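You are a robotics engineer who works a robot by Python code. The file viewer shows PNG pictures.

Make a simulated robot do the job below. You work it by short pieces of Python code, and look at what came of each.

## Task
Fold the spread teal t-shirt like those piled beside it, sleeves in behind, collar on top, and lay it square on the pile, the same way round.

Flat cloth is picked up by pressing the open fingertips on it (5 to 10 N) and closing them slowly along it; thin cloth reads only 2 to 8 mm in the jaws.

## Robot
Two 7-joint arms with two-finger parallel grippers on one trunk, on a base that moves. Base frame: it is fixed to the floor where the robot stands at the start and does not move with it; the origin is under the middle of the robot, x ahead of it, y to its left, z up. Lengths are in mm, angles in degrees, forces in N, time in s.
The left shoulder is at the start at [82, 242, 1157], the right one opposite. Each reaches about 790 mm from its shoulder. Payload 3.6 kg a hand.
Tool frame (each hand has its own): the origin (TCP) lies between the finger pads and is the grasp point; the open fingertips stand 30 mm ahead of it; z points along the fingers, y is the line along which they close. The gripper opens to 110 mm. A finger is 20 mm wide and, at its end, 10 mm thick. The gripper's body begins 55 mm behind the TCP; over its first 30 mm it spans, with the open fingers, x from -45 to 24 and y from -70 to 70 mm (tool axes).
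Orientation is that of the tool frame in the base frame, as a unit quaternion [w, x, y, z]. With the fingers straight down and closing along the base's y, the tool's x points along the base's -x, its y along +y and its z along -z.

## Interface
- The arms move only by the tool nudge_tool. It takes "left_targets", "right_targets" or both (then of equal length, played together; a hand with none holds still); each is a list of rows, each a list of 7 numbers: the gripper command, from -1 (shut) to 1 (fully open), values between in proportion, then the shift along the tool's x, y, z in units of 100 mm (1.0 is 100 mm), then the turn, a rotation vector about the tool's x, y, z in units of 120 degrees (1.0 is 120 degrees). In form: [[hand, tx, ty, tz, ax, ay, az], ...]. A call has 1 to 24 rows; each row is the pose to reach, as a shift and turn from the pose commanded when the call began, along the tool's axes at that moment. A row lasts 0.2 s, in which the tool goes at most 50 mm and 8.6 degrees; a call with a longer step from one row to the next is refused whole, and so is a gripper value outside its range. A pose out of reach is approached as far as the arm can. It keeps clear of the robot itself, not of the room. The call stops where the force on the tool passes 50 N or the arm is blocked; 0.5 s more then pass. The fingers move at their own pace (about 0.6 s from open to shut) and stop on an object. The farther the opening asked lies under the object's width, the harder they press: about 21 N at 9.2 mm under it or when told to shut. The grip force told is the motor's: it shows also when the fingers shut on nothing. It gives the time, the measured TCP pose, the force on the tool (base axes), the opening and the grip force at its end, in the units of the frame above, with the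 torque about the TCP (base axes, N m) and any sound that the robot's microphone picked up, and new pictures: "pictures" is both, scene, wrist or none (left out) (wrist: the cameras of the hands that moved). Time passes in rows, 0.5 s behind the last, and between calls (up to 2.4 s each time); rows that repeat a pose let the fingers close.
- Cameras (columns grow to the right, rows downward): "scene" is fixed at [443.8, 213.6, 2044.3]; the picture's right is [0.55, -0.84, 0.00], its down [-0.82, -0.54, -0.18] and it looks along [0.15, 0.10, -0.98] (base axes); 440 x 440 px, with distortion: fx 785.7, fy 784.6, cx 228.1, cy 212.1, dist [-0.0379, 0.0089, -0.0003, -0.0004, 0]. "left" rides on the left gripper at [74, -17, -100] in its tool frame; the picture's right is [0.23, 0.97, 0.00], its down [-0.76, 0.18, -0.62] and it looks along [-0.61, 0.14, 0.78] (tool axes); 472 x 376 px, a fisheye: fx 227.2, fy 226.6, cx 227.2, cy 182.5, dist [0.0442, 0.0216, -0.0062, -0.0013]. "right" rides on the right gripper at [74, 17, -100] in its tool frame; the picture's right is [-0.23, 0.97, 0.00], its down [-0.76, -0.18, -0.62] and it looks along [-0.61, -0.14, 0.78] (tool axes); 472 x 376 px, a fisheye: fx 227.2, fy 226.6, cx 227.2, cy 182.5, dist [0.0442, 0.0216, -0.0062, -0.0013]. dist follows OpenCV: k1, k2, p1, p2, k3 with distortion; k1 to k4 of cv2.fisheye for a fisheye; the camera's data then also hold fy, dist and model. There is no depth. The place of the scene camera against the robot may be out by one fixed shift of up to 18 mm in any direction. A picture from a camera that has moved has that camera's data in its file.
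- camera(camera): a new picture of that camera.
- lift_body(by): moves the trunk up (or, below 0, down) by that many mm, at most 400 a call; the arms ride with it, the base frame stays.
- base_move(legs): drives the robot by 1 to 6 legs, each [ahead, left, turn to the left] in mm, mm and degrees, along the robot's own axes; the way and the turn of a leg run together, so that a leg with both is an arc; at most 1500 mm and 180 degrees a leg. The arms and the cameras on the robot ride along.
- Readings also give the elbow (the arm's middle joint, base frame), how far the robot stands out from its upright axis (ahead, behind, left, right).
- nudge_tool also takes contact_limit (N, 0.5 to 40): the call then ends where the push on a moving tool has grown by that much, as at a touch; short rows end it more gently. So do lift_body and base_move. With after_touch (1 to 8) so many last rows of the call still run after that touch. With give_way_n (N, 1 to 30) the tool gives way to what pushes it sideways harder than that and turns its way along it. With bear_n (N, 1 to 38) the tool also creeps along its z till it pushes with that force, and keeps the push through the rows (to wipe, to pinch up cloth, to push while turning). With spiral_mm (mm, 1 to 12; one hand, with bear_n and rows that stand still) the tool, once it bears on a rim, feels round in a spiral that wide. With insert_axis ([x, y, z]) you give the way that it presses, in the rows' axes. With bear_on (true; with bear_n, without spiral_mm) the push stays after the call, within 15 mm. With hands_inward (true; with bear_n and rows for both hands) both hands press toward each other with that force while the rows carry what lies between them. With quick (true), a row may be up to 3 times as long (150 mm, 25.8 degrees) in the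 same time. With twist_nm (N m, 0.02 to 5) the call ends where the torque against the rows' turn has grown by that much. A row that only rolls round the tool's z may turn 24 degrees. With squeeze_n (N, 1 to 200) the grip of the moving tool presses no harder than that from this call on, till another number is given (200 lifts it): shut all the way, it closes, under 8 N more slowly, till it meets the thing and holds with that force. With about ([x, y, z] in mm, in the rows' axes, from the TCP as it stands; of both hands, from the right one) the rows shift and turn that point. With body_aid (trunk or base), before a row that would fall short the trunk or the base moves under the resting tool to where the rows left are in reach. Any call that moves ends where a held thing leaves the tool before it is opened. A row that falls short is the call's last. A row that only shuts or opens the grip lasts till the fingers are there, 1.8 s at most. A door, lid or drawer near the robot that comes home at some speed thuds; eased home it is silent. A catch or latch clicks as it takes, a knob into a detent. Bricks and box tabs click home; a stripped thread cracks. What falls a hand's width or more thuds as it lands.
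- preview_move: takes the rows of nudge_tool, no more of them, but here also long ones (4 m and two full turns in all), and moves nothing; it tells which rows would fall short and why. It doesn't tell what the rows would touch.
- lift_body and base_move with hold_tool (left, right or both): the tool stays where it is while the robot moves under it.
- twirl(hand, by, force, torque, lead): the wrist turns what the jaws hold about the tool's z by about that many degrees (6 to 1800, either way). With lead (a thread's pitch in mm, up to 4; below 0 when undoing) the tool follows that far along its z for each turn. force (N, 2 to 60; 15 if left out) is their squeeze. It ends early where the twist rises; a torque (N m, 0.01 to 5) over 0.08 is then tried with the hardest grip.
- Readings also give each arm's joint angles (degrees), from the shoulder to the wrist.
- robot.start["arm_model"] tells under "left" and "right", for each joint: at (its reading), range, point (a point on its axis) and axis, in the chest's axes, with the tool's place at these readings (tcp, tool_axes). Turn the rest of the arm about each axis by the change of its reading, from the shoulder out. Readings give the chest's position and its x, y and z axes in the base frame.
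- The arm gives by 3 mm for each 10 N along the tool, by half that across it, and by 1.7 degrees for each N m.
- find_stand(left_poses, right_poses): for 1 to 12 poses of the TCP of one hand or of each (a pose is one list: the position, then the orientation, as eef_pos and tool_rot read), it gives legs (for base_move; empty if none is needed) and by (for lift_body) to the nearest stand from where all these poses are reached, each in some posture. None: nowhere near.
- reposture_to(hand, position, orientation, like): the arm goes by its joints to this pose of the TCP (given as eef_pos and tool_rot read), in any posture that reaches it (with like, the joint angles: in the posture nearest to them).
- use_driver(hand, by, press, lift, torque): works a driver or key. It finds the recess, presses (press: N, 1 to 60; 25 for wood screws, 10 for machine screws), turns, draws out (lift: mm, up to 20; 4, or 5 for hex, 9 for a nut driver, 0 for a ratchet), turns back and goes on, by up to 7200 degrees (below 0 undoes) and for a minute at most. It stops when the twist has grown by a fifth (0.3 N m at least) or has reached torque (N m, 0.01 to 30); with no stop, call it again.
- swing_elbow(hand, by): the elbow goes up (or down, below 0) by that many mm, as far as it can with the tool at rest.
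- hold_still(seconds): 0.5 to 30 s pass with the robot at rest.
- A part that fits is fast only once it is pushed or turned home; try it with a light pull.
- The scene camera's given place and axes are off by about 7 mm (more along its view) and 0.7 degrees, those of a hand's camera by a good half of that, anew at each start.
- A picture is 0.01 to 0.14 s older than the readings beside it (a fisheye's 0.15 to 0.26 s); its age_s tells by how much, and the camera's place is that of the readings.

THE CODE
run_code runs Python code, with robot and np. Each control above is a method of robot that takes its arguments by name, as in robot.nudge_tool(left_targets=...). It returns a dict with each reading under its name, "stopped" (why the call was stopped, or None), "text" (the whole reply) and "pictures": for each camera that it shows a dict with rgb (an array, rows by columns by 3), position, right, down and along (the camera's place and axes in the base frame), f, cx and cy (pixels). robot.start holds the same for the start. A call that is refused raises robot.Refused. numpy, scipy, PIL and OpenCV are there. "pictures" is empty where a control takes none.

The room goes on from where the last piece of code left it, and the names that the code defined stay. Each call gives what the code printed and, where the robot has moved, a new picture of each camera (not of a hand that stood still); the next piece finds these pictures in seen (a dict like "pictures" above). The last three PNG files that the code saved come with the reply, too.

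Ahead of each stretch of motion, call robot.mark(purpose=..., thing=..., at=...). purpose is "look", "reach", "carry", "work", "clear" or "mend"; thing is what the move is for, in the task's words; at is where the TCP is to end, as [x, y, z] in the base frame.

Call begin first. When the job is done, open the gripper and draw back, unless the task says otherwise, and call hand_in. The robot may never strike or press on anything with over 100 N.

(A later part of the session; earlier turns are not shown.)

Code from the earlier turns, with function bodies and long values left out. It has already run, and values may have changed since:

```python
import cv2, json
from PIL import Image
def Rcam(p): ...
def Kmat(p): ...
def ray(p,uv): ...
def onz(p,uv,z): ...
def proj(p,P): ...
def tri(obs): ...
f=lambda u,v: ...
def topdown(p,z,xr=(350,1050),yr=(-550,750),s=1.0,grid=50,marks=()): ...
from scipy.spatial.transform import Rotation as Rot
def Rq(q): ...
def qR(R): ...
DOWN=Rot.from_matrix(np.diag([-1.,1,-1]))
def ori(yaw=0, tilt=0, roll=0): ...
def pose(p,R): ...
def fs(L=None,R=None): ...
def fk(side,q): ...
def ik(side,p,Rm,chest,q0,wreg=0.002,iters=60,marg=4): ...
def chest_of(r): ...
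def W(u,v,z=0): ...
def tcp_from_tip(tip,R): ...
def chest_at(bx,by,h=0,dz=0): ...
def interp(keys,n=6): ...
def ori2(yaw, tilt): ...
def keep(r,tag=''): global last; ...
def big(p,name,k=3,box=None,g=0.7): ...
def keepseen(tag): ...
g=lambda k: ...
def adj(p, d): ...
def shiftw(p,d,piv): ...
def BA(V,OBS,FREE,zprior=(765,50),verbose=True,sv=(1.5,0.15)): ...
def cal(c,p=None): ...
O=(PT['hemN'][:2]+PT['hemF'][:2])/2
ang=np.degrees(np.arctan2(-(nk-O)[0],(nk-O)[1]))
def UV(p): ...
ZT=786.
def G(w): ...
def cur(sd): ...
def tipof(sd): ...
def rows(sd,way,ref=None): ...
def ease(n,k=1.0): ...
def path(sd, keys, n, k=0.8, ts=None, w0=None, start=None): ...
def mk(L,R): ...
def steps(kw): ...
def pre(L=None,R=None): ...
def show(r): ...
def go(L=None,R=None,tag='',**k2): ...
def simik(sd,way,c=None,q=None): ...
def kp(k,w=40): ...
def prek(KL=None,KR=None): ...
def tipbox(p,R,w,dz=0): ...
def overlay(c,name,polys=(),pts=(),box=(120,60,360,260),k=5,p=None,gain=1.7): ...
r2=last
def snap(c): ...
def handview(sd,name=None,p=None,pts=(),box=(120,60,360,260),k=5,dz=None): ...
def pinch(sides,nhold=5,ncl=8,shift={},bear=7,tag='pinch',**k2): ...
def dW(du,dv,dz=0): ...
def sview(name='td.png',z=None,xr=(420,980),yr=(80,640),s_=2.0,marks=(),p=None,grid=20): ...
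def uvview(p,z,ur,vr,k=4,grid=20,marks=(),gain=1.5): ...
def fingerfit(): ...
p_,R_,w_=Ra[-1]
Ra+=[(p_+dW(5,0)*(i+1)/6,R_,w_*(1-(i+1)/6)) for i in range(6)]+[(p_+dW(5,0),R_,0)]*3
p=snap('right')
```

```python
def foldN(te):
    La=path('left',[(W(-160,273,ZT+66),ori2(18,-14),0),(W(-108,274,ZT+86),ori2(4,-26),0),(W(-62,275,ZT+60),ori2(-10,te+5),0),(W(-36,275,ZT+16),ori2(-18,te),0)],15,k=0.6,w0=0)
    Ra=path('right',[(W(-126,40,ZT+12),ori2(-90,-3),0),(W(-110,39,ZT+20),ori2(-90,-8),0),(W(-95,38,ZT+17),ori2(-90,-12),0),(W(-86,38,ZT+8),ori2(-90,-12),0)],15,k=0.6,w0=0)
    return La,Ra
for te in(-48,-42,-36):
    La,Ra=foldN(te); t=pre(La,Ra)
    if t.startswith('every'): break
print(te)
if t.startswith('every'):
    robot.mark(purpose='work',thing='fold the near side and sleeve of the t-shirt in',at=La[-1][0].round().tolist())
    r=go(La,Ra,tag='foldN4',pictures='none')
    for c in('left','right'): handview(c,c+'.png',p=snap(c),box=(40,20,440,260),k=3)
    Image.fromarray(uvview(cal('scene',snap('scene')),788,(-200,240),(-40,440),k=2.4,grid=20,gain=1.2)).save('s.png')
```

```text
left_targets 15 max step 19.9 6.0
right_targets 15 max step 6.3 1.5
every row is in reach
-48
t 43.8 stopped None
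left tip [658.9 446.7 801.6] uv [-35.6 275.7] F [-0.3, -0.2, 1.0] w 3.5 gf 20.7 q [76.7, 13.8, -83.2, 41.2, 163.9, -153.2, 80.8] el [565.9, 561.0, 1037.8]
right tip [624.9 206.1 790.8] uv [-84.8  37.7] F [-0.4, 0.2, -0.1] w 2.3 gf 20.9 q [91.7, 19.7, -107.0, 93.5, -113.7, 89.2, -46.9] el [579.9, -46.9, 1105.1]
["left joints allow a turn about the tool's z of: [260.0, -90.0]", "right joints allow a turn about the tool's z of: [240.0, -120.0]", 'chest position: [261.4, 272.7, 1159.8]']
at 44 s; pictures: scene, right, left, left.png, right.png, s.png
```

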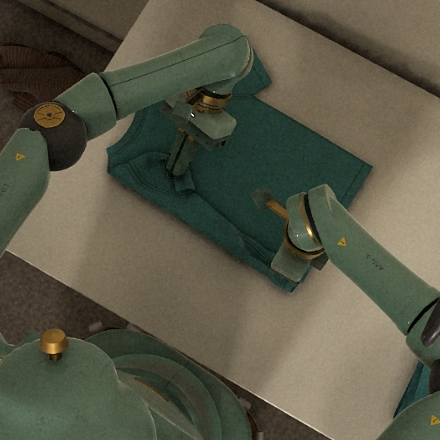

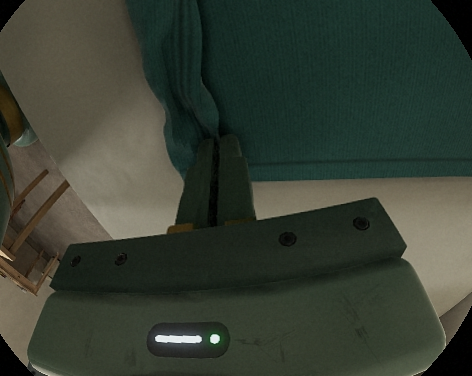

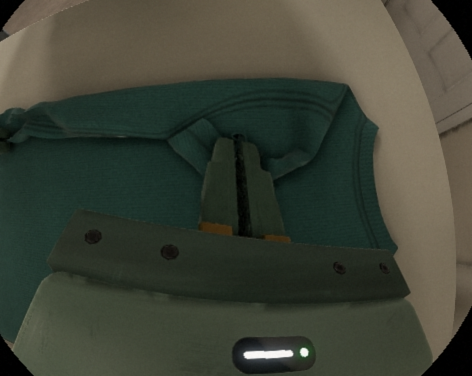

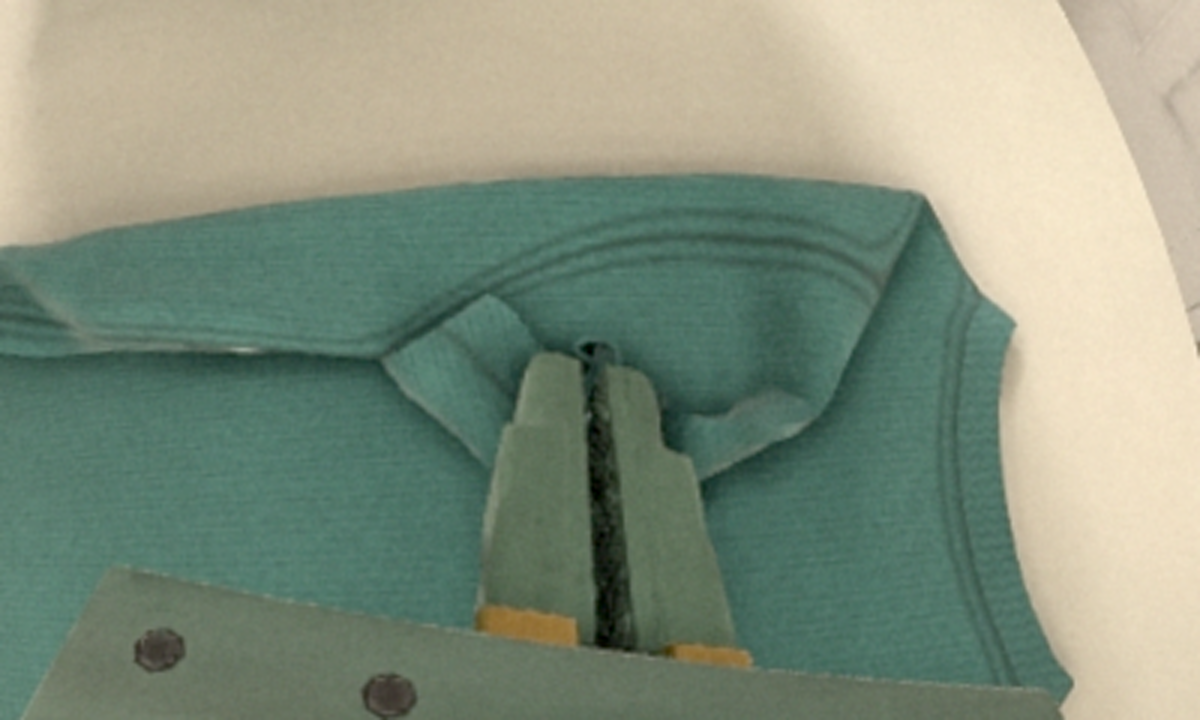

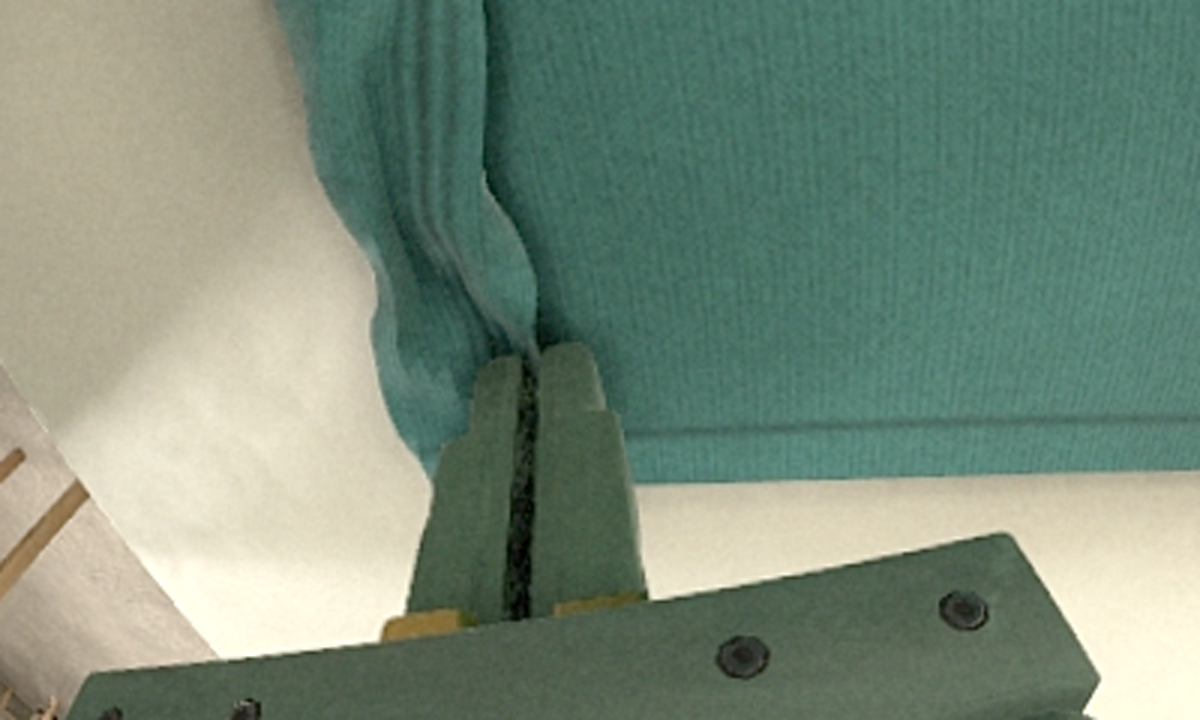

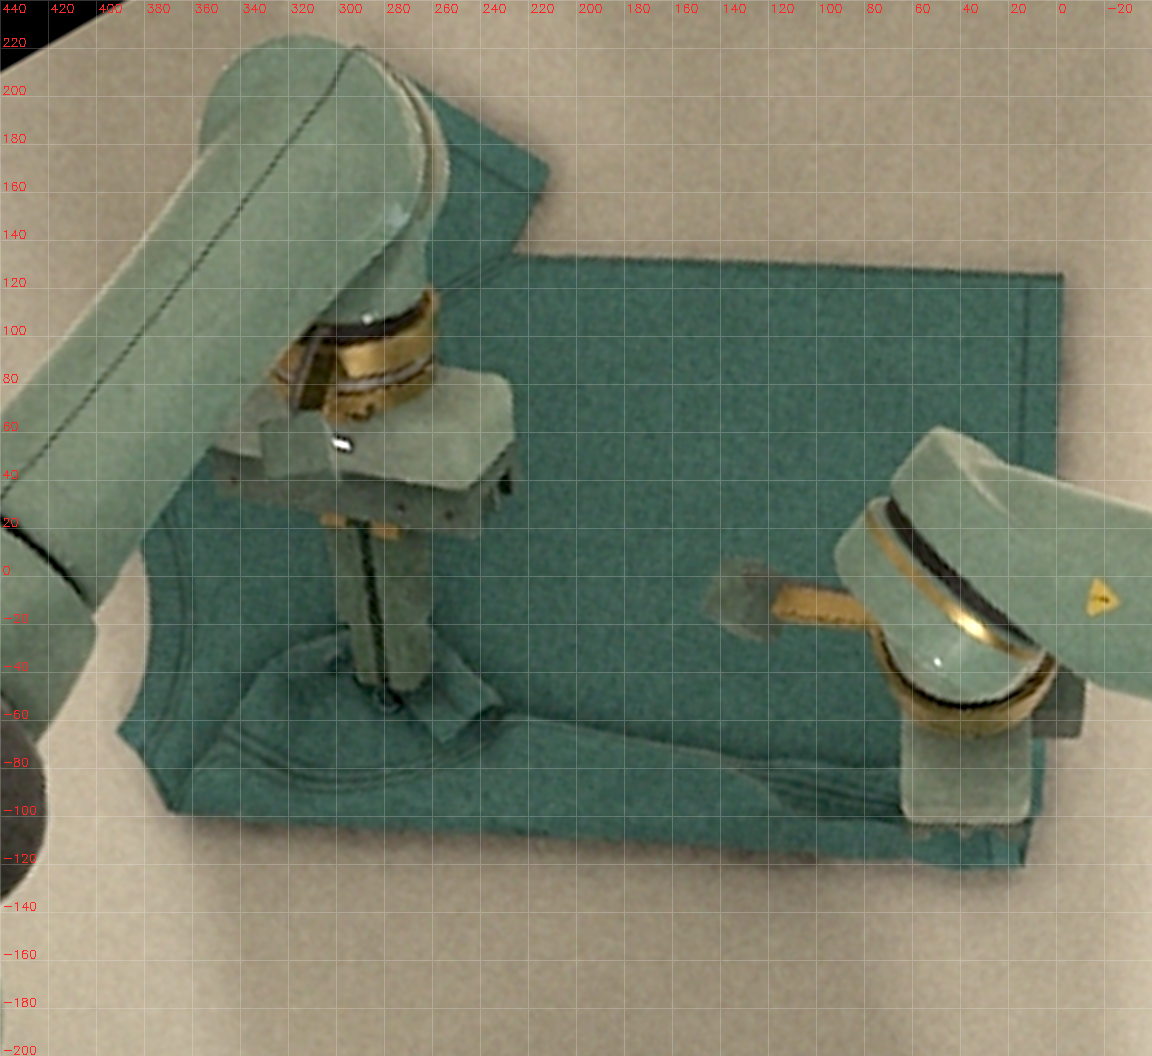

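```python
La=path('left',[(W(-28,272,ZT+14),ori2(-18,-46),0)],4,k=0.5,w0=0)
Ra=path('right',[(W(-60,37,ZT+5),ori2(-90,-5),0)],4,k=0.5,w0=0)
La+=path('left',[(W(-22,271,ZT+11),ori2(-16,-43),30),(W(15,270,ZT+8),ori2(-12,-33),34),(W(50,270,ZT+7),ori2(-10,-24),34),(W(75,270,ZT+40),ori2(-12,-12),34)],13,k=0.2,w0=4,start=La[-1][:2],ts=[0,.2,.5,.78,1])
Ra+=path('right',[(W(-46,37,ZT+2),ori2(-90,0),26),(W(-27,36,ZT+2),ori2(-90,0),26),(W(-8,35,ZT+2),ori2(-90,0),26),(W(15,35,ZT+35),ori2(-90,0),26)],13,k=0.2,w0=3,start=Ra[-1][:2],ts=[0,.2,.5,.78,1])
t=pre(La,Ra)
if t.startswith('every'):
    robot.mark(purpose='work',thing='lay the near flap of the t-shirt flat',at=La[-1][0].round().tolist())
    r=go(La,Ra,tag='relN',pictures='none')
    for c in('left','right'): handview(c,c+'.png',p=snap(c),box=(40,0,440,240),k=3)
    Image.fromarray(uvview(cal('scene',snap('scene')),788,(-200,240),(-40,440),k=2.4,grid=20,gain=1.2)).save('s.png')
```

```text
left_targets 17 max step 15.2 4.2
right_targets 17 max step 15.7 2.2
every row is in reach
t 47.6 stopped None
left tip [769.4 447.7 826.3] uv [ 74.8 269.6] F [0.1, 0.4, -0.1] w 34.3 gf 0.1 q [80.4, 20.8, -74.4, 59.5, 118.5, -119.4, 68.9] el [566.9, 600.1, 1063.2]
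right tip [724.7 209.8 821.7] uv [14.9 35.1] F [0.1, 0.1, -0.2] w 26.1 gf 0.0 q [96.3, 16.5, -106.1, 81.9, -116.1, 86.2, -52.8] el [587.0, -30.0, 1129.0]
["left joints allow a turn about the tool's z of: [250.0, -110.0]", "right joints allow a turn about the tool's z of: [250.0, -120.0]", 'chest position: [261.4, 272.8, 1159.7]']
at 48 s; pictures: scene, right, left, left.png, right.png, s.png
```

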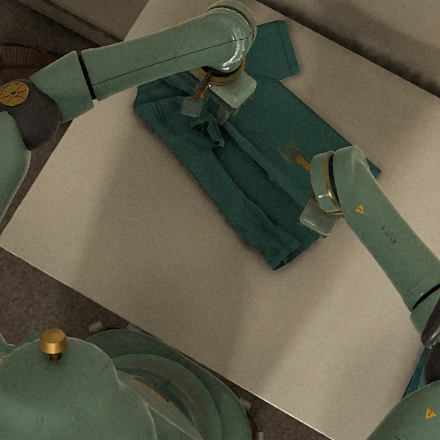

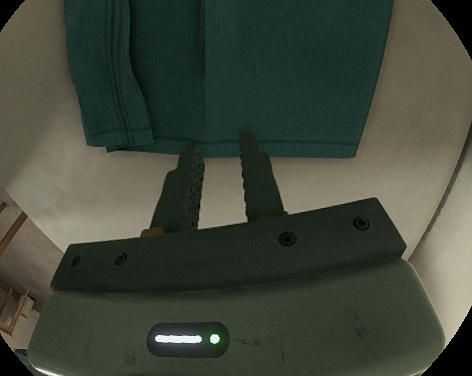

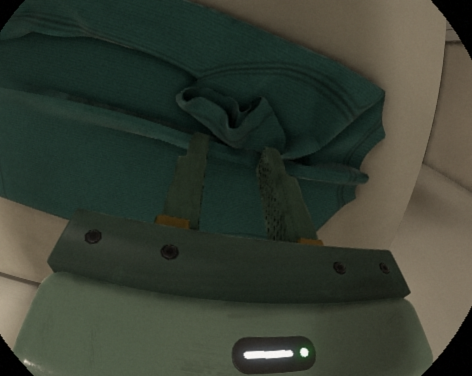

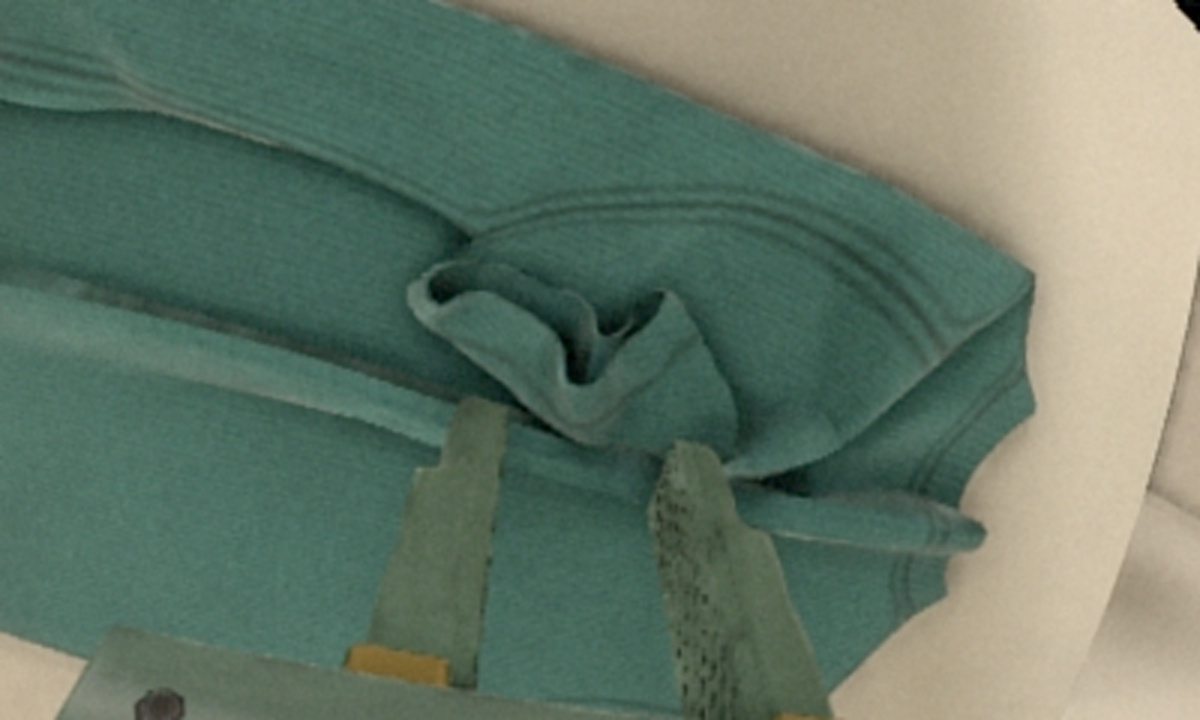

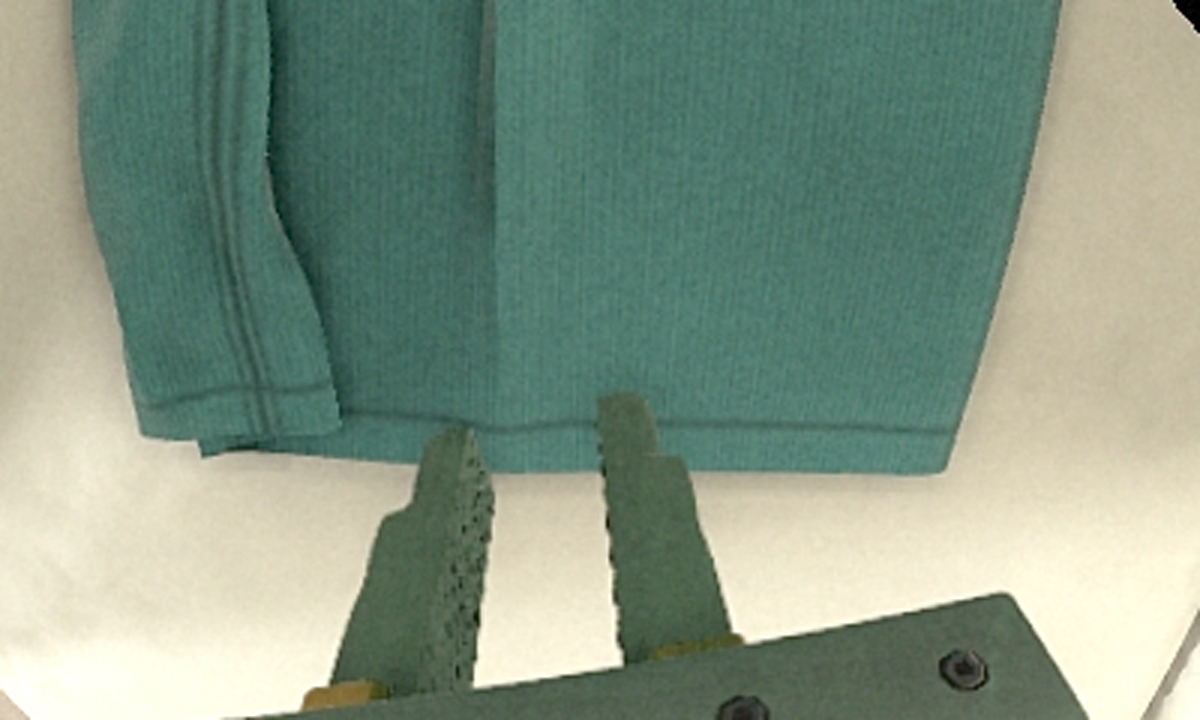

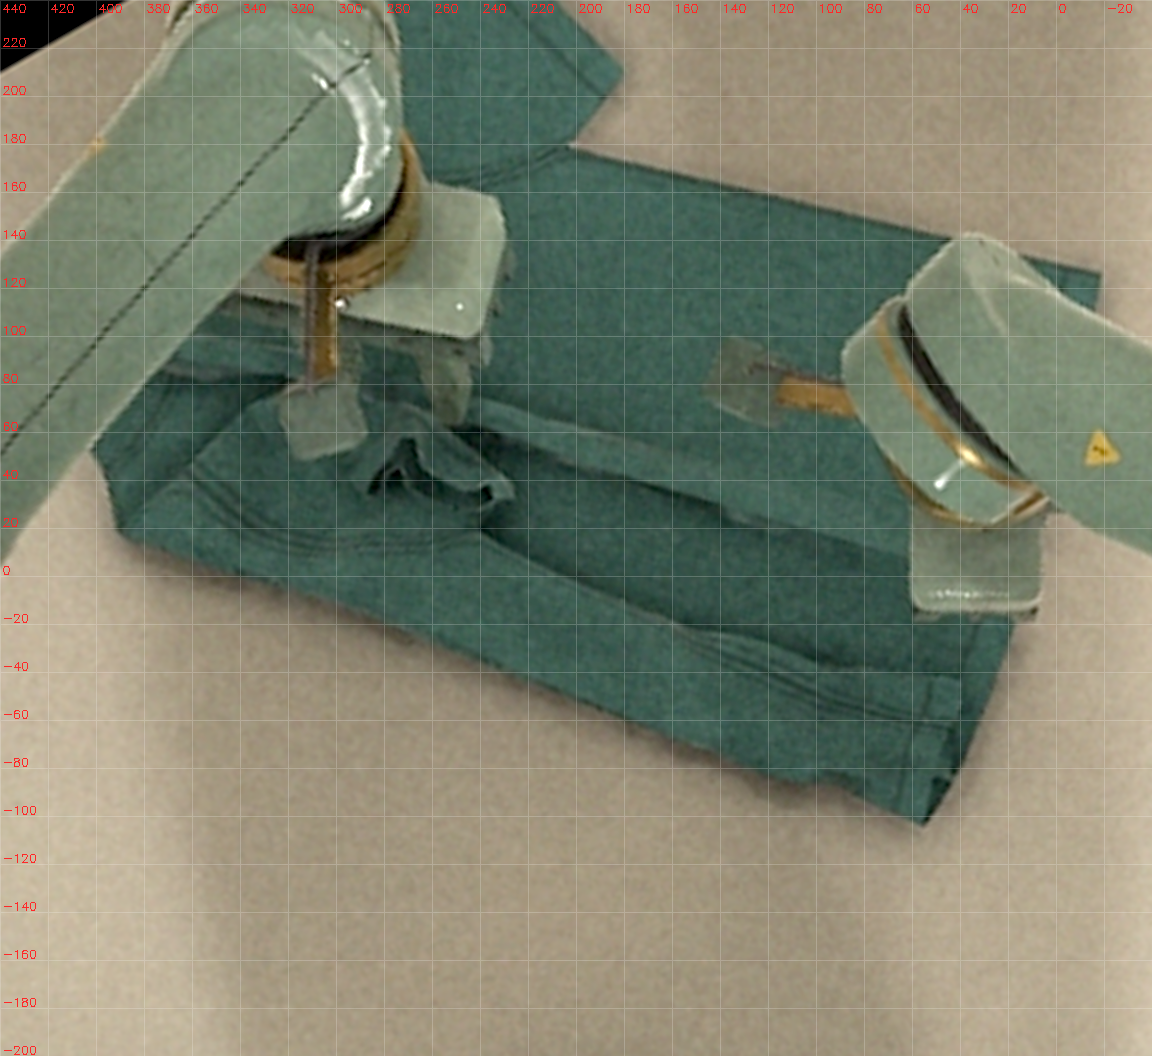

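```python
P5={c:snap(c) for c in('scene','left','right')}; r5=last
Image.fromarray(uvview(cal('scene',P5['scene']),788,(-140,320),(-60,440),k=2.4,grid=20,gain=1.2)).save('s.png')
Image.fromarray(uvview(cal('left',P5['left']),788,(-100,220),(40,440),k=3,grid=20,gain=1.5)).save('l.png')
Image.fromarray(uvview(cal('right',P5['right']),786,(-140,200),(-40,220),k=3,grid=20,gain=1.5)).save('r.png')
```

```text
at 48 s; pictures: s.png, l.png, r.png
```

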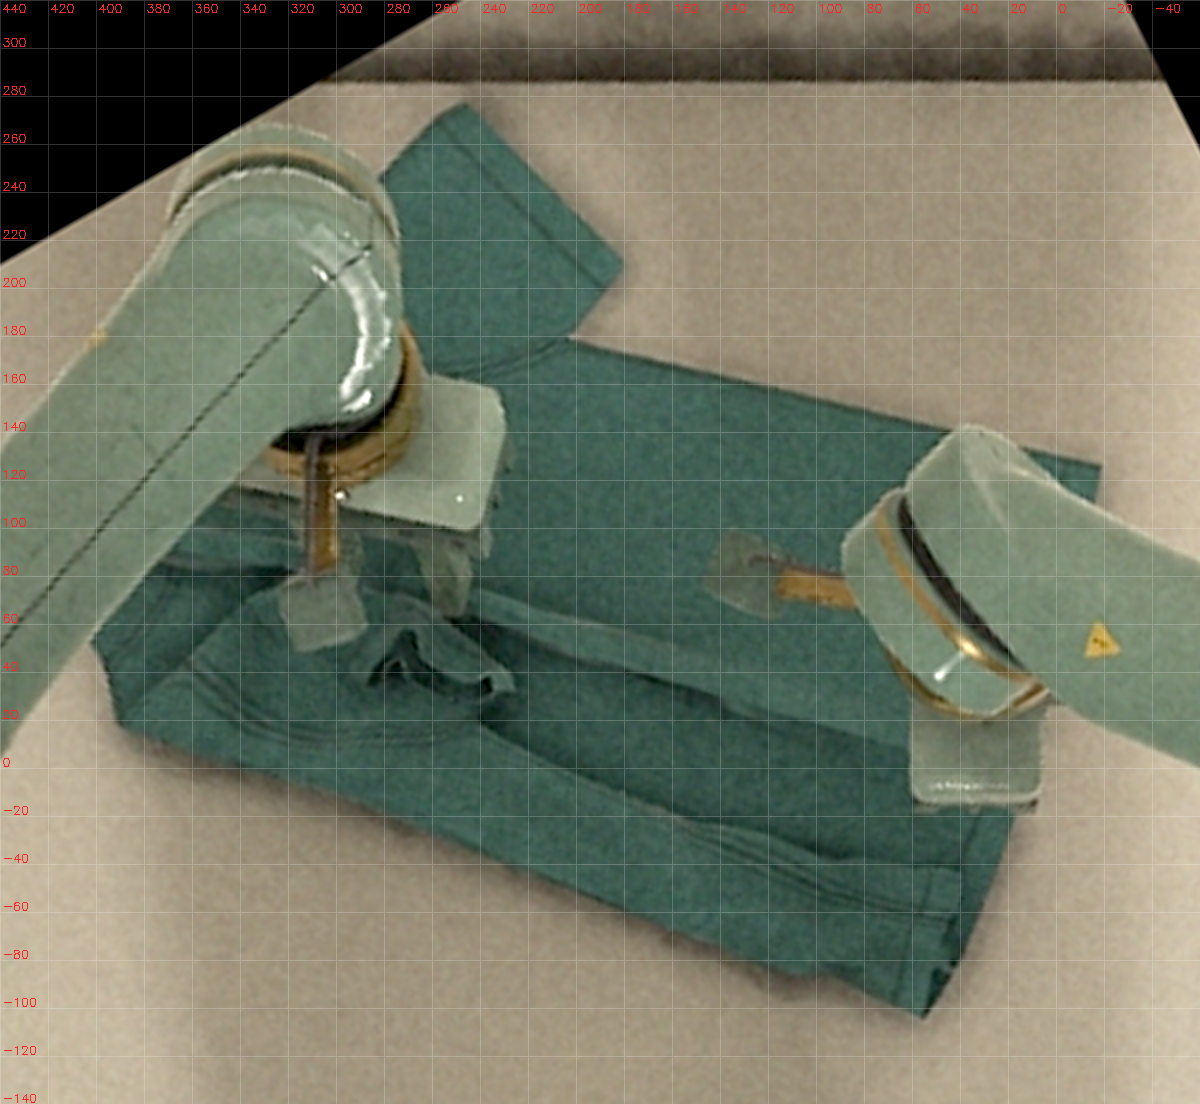

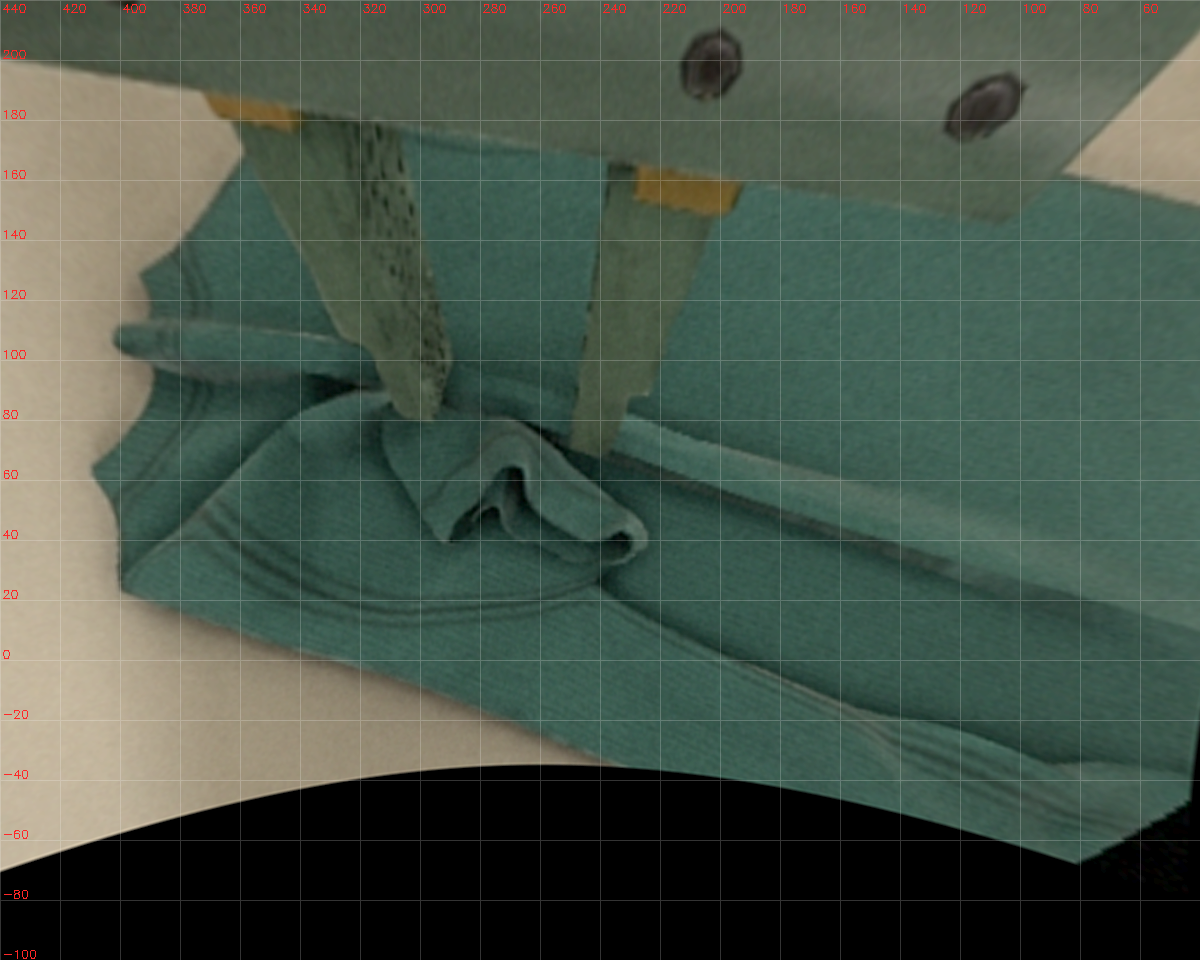

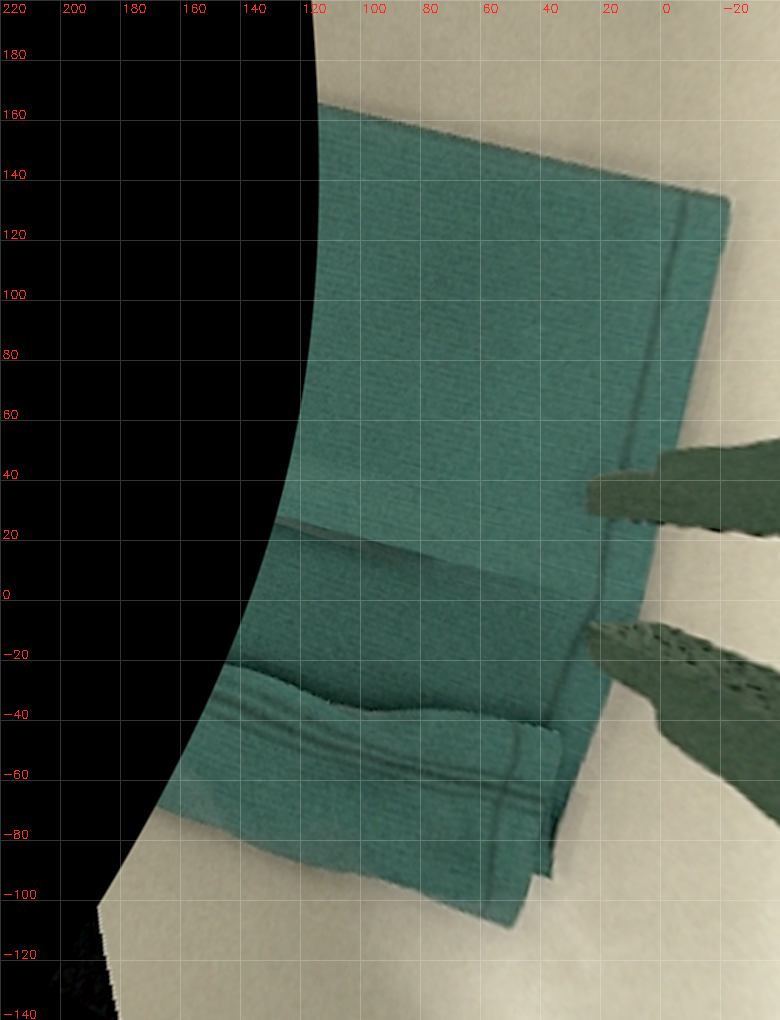

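```python
def ori3(yaw,tilt=0,tv=0):  # tv>0: fingers point toward +v
    return Rot.from_euler('z',ang,degrees=True)*Rot.from_euler('x',tv,degrees=True)*Rot.from_euler('y',-tilt,degrees=True)*Rot.from_euler('z',yaw,degrees=True)*DOWN
def kp(k,w=30):
    R=ori3(*k[3:]); return (tcp_from_tip(W(k[0],k[1],ZT+k[2]),R),R,w)
for c in(-96,-116):
    KL=[(23,333,40,-20,0),(23,333,0,-20,0),(c-62,335,0,0,0),(c-30,300,50,-45,0),(c+210,280,40,-90,0),(c+210,280,0,-90,0),(c+86,280,90,-90,10),(c-30,280,10,-90,15),
        (c,200,80,-135,0),(c+60,25,40,-180,-15),(c+60,25,0,-180,-15),(c+60,190,140,-180,-15),(c+60,345,10,-180,-15),(c+55,215,40,-180,-15),(c+55,215,0,-180,-15),(c+55,300,260,-180,-15),(c,200,260,-135,0)]
    KR=[(-62,103,40,-90,0),(-62,103,0,-90,0),(c-62,90,0,-70,0),(c-30,60,50,-90,0),(c+130,25,40,-90,0),(c+130,25,0,-90,0),(c+100,25,20,-90,5),(c+60,25,10,-90,10),
        (c-60,-20,80,-135,10),(c-60,25,40,-180,15),(c-60,25,0,-180,15),(c-60,190,140,-180,15),(c-60,345,10,-180,15),(c-55,215,40,-180,15),(c-55,215,0,-180,15),(c-55,300,260,-180,15),(c-78,122,260,-135,10)]
    print(c,prek(KL,KR)); print(' L',prek(KL,None)); print(' R',prek(None,KR))
```

```text
-96 right hand would fall short: row 13 (row 13: joint 2, 5 at its end (1 is at the shoulder); short by 48.0 mm and 0.0 degrees; another posture of the arm reaches the last pose; with body_aid the robot looks for a place from which the rows are in reach)
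 L left hand would fall short: row 10, 11, 12 (row 10: the arm would meet the other arm; short by 92.0 mm and 23.0 degrees; another posture of the arm reaches the last pose; with body_aid the robot looks for a place from which the rows are in reach)
 R right hand would fall short: row 13 (row 13: joint 2, 5 at its end (1 is at the shoulder); short by 48.0 mm and 0.0 degrees; another posture of the arm reaches the last pose; with body_aid the robot looks for a place from which the rows are in reach)
-116 right hand would fall short: row 13 (row 13: joint 2, 5 at its end (1 is at the shoulder); short by 52.0 mm and 0.0 degrees; another posture of the arm reaches the last pose; with body_aid the robot looks for a place from which the rows are in reach)
 L left hand would fall short: row 10, 11, 12 (row 10: the arm would meet the other arm; short by 79.0 mm and 20.0 degrees; another posture of the arm reaches the last pose; with body_aid the robot looks for a place from which the rows are in reach)
 R right hand would fall short: row 13 (row 13: joint 2, 5 at its end (1 is at the shoulder); short by 52.0 mm and 0.0 degrees; another posture of the arm reaches the last pose; with body_aid the robot looks for a place from which the rows are in reach)
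at 48 s; pictures: scene
```

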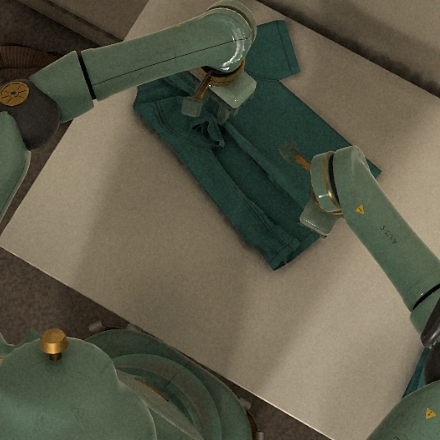

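```python
def seq(c,d,lL=-8,lR=15,dl=30):
    KL=[(23,333,40,-20,0),(23,333,0,-20,0),(c-62,335+d,0,0,0),(c-30,300+d,50,-45,0),(c+210,280+d,40,-90,0),(c+210,280+d,0,-90,0),(c+86,280+d,90,-90,10),(c-30,280+d,10,-90,15),
        (c,200+d,80,-135,0),(c+60,25+d,40,-180,lL),(c+60,25+d,0,-180,lL),(c+60,190+d,140,-180,lL),(c+60,345+dl+d,10,-180,lL),(c+55,215+d,40,-180,lL),(c+55,215+d,0,-180,lL),(c+55,300+d,260,-180,lL),(c+39,239+d,260,-135,0)]
    KR=[(-62,103,40,-90,0),(-62,103,0,-90,0),(c-62,90+d,0,-70,0),(c-30,60+d,50,-90,0),(c+130,25+d,40,-90,0),(c+130,25+d,0,-90,0),(c+100,25+d,20,-90,5),(c+60,25+d,10,-90,10),
        (c-60,-20+d,80,-135,10),(c-60,25+d,40,-180,lR),(c-60,25+d,0,-180,lR),(c-60,190+d,140,-180,lR),(c-60,345+dl+d,10,-180,lR),(c-55,215+d,40,-180,lR),(c-55,215+d,0,-180,lR),(c-55,300+d,260,-180,lR),(c-39,161+d,260,-135,10,10)]
    return KL,KR
for c in(-96,-116):
    for d in(-50,-80,-110):
        print(c,d,prek(*seq(c,d))[:330])
```

```text
-96 -50 right hand would fall short: row 13 (row 13: joint 2, 5 at its end (1 is at the shoulder); short by 21.0 mm and 0.0 degrees; another posture of the arm reaches the last pose; with body_aid the robot looks for a place from which the rows are in reach)
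-96 -80 left hand would fall short: row 10, 11 (row 10: joint 2 at its end (1 is at the shoulder); short by 8.0 mm and 2.0 degrees; another posture of the arm reaches the last pose; with body_aid the robot looks for a place from which the rows are in reach)
-96 -110 left hand would fall short: row 10, 11, 12 (row 10: joint 2 at its end (1 is at the shoulder); short by 32.0 mm and 8.0 degrees; another posture of the arm reaches the last pose; with body_aid the robot looks for a place from which the rows are in reach)
-116 -50 right hand would fall short: row 13 (row 13: joint 2, 5 at its end (1 is at the shoulder); short by 24.0 mm and 0.0 degrees; another posture of the arm reaches the last pose; with body_aid the robot looks for a place from which the rows are in reach)
-116 -80 left hand would fall short: row 11 (row 11: joint 2 at its end (1 is at the shoulder); short by 29.0 mm and 0.0 degrees; another posture of the arm reaches the last pose; with body_aid the robot looks for a place from which the rows are in reach)
right hand would fall short: row 9, 10 (row 9: joint 4 at its end (1 is at the shou
-116 -110 left hand would fall short: row 10, 11 (row 10: joint 2 at its end (1 is at the shoulder); short by 25.0 mm and 6.0 degrees; another posture of the arm reaches the last pose; with body_aid the robot looks for a place from which the rows are in reach)
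right hand would fall short: row 9, 10 (row 9: joint 4 at its end (1 is at the
at 48 s; pictures: scene
```

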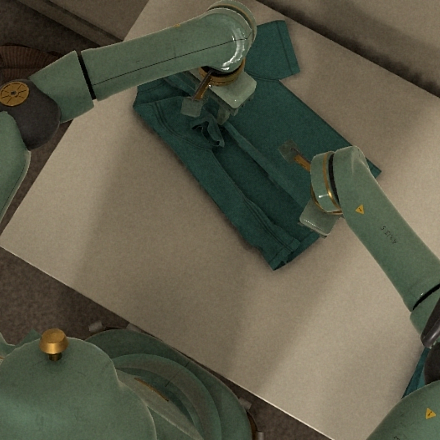

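```python
La=path('left',[(W(62,318,ZT+45),ori3(-45,-5),18),(W(30,334,ZT+25),ori3(-75,0),8),(W(24,334,ZT+6),ori3(-82,0),8)],12,k=0.5,ts=[0,.45,.8,1])
Ra=path('right',[(W(-40,85,ZT+30),ori3(-100,0),12),(W(-61,103,ZT+4),ori3(-105,0),8)],12,k=0.5)
t=pre(La,Ra)
if t.startswith('every'):
    robot.mark(purpose='mend',thing='pushed t-shirt',at=La[-1][0].round().tolist())
    r=go(La,Ra,tag='overdrag',pictures='none')
    for c in('left','right'): handview(c,c+'.png',p=snap(c),box=(40,0,440,240),k=3)
```

```text
left_targets 12 max step 14.8 9.2
right_targets 12 max step 11.4 1.6
every row is in reach
Traceback (most recent call last):
  File "code35", line 7, in <module>
    r=go(La,Ra,tag='overdrag',pictures='none')
  File "code14", line 43, in go
    r=keep(robot.nudge_tool(**mk(L,R),**k2),tag); show(r); return r
           ~~~~~~~~~~~~~~~~^^^^^^^^^^^^^^^^
Refused: row 7 steps farther than a row can; nothing moved
at 48 s; pictures: scene
```

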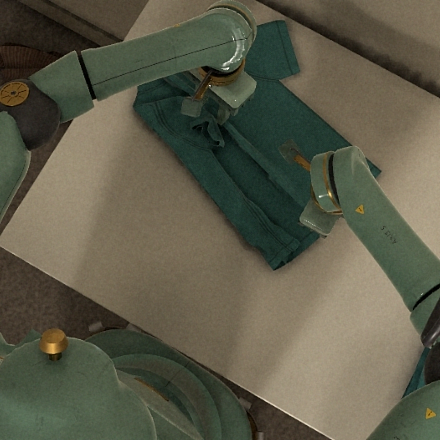

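```python
def pre(L=None,R=None):
    kw=mk(L,R); bad=False
    for k,v in kw.items():
        a=np.vstack([np.zeros(7),v]); d=np.linalg.norm(np.diff(a[:,1:4],axis=0),axis=1).max()*100
        rr=Rot.from_rotvec(np.radians(a[:,4:]*120)); t=max(np.degrees((rr[:-1].inv()*rr[1:]).magnitude()).max(),np.linalg.norm(np.diff(a[:,4:],axis=0),axis=1).max()*120)
        print(k,len(v),'max step',round(d,1),round(t,1)); bad|=d>49.5 or t>8.5
    t=('STEP TOO LONG; ' if bad else '')+robot.preview_move(**kw)['text']; print(t); return t
La=path('left',[(W(62,318,ZT+45),ori3(-45,-5),18),(W(30,334,ZT+25),ori3(-75,0),8),(W(24,334,ZT+6),ori3(-82,0),8)],14,k=0.5,ts=[0,.45,.8,1])
Ra=path('right',[(W(-40,85,ZT+30),ori3(-100,0),12),(W(-61,103,ZT+4),ori3(-105,0),8)],14,k=0.5)
t=pre(La,Ra)
if t.startswith('every'):
    robot.mark(purpose='mend',thing='pushed t-shirt',at=La[-1][0].round().tolist())
    r=go(La,Ra,tag='overdrag',pictures='none')
    for c in('left','right'): handview(c,c+'.png',p=snap(c),box=(40,0,440,240),k=3)
```

```text
left_targets 14 max step 13.0 7.9
right_targets 14 max step 9.8 1.4
every row is in reach
t 51.0 stopped None
left tip [714.6 507.8 792. ] uv [ 24.  333.1] F [0.0, 0.1, 0.3] w 7.4 gf 0.0 q [63.2, 39.6, -63.0, 92.1, 100.0, -113.2, 3.7] el [492.9, 693.8, 1014.0]
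right tip [644.4 272.8 789.1] uv [-61.2 103.1] F [0.0, -0.1, 0.2] w 8.6 gf 0.0 q [90.6, 10.4, -105.9, 92.1, -126.0, 86.6, -19.1] el [586.9, 2.9, 1098.9]
["left joints allow a turn about the tool's z of: [180.0, -170.0]", "right joints allow a turn about the tool's z of: [210.0, -160.0]", 'chest position: [261.3, 272.7, 1160.2]']
at 51 s; pictures: scene, right, left, left.png, right.png
```

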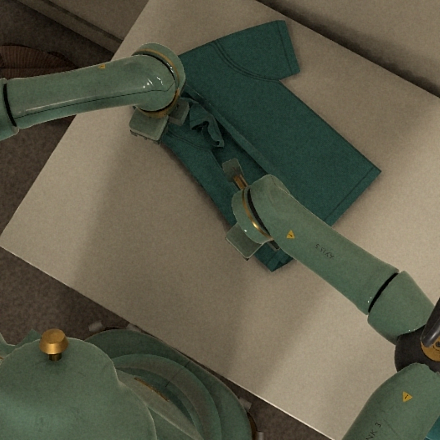

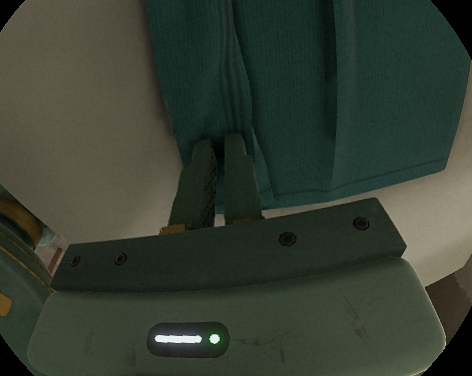

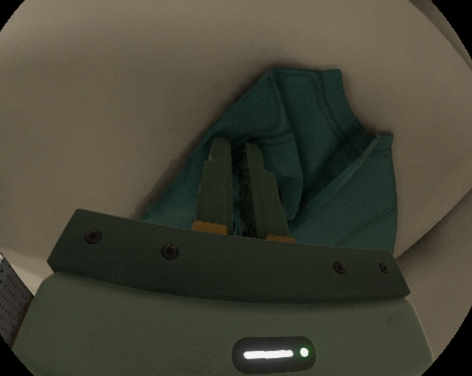

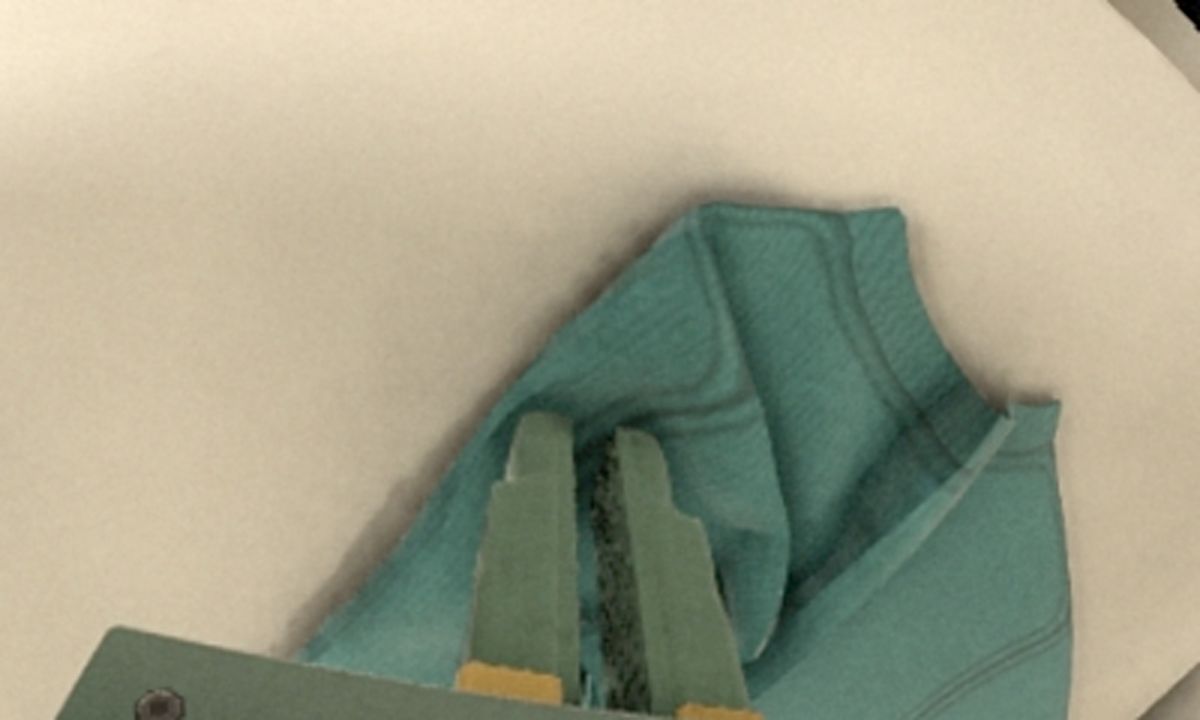

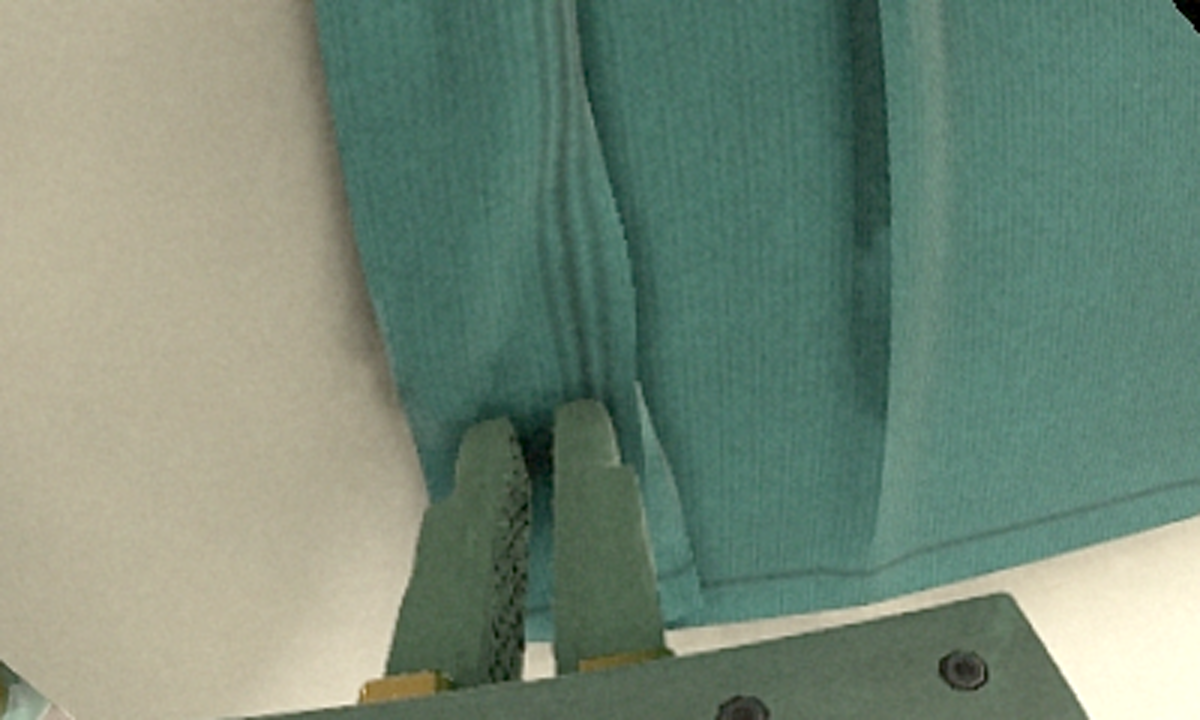

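```python
zl,zr=tipof('left')[2],tipof('right')[2]
La=[cur('left')+(8,)]*4; Ra=[cur('right')+(8,)]*4
def rigid(t,p):  # near crease from its present line to u=-180
    A0=np.array([-103,56.]); A1=np.array([-180,-43.]); th=np.radians(20.1*t)
    d=np.array(p)-A0; return A0+(A1-A0)*t+np.array([d[0]*np.cos(th)-d[1]*np.sin(th),d[0]*np.sin(th)+d[1]*np.cos(th)])
for t in ease(19,0.7):
    R=ori3(-82+20.1*t); La.append((tcp_from_tip(W(*rigid(t,(24,333.1)),zl),R),R,8))
    R=ori3(-105+20.1*t); Ra.append((tcp_from_tip(W(*rigid(t,(-61.2,103.1)),zr),R),R,8))
t=pre(La,Ra)
if t.startswith('every'):
    robot.mark(purpose='mend',thing='pushed t-shirt',at=La[-1][0].round().tolist())
    r=go(La,Ra,tag='drag',pictures='none',bear_n=4)
    for c in('left','right'): handview(c,c+'.png',p=snap(c),box=(40,0,440,240),k=3)
    Image.fromarray(uvview(cal('scene',snap('scene')),788,(-260,200),(-120,380),k=2.4,grid=20,gain=1.2)).save('s.png')
```

```text
left_targets 23 max step 14.3 1.5
right_targets 23 max step 9.5 1.5
every row is in reach
t 56.1 stopped None
left tip [540.7 424.4 786.7] uv [-154.9  261. ] F [1.2, 0.3, 3.5] w 7.4 gf 0.1 q [58.6, 42.5, -77.6, 128.6, 95.5, -117.1, 62.4] el [471.0, 705.1, 996.9]
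right tip [554.9 179.4 783.9] uv [-156.5   15.6] F [0.6, 0.8, 3.9] w 8.6 gf 0.0 q [93.6, 27.6, -114.7, 121.0, -133.6, 82.3, -24.1] el [567.0, -90.0, 1112.9]
["left joints allow a turn about the tool's z of: [240.0, -110.0]", "right joints allow a turn about the tool's z of: [220.0, -170.0]", 'chest position: [261.0, 272.7, 1160.3]']
at 56 s; pictures: scene, right, left, left.png, right.png, s.png
```

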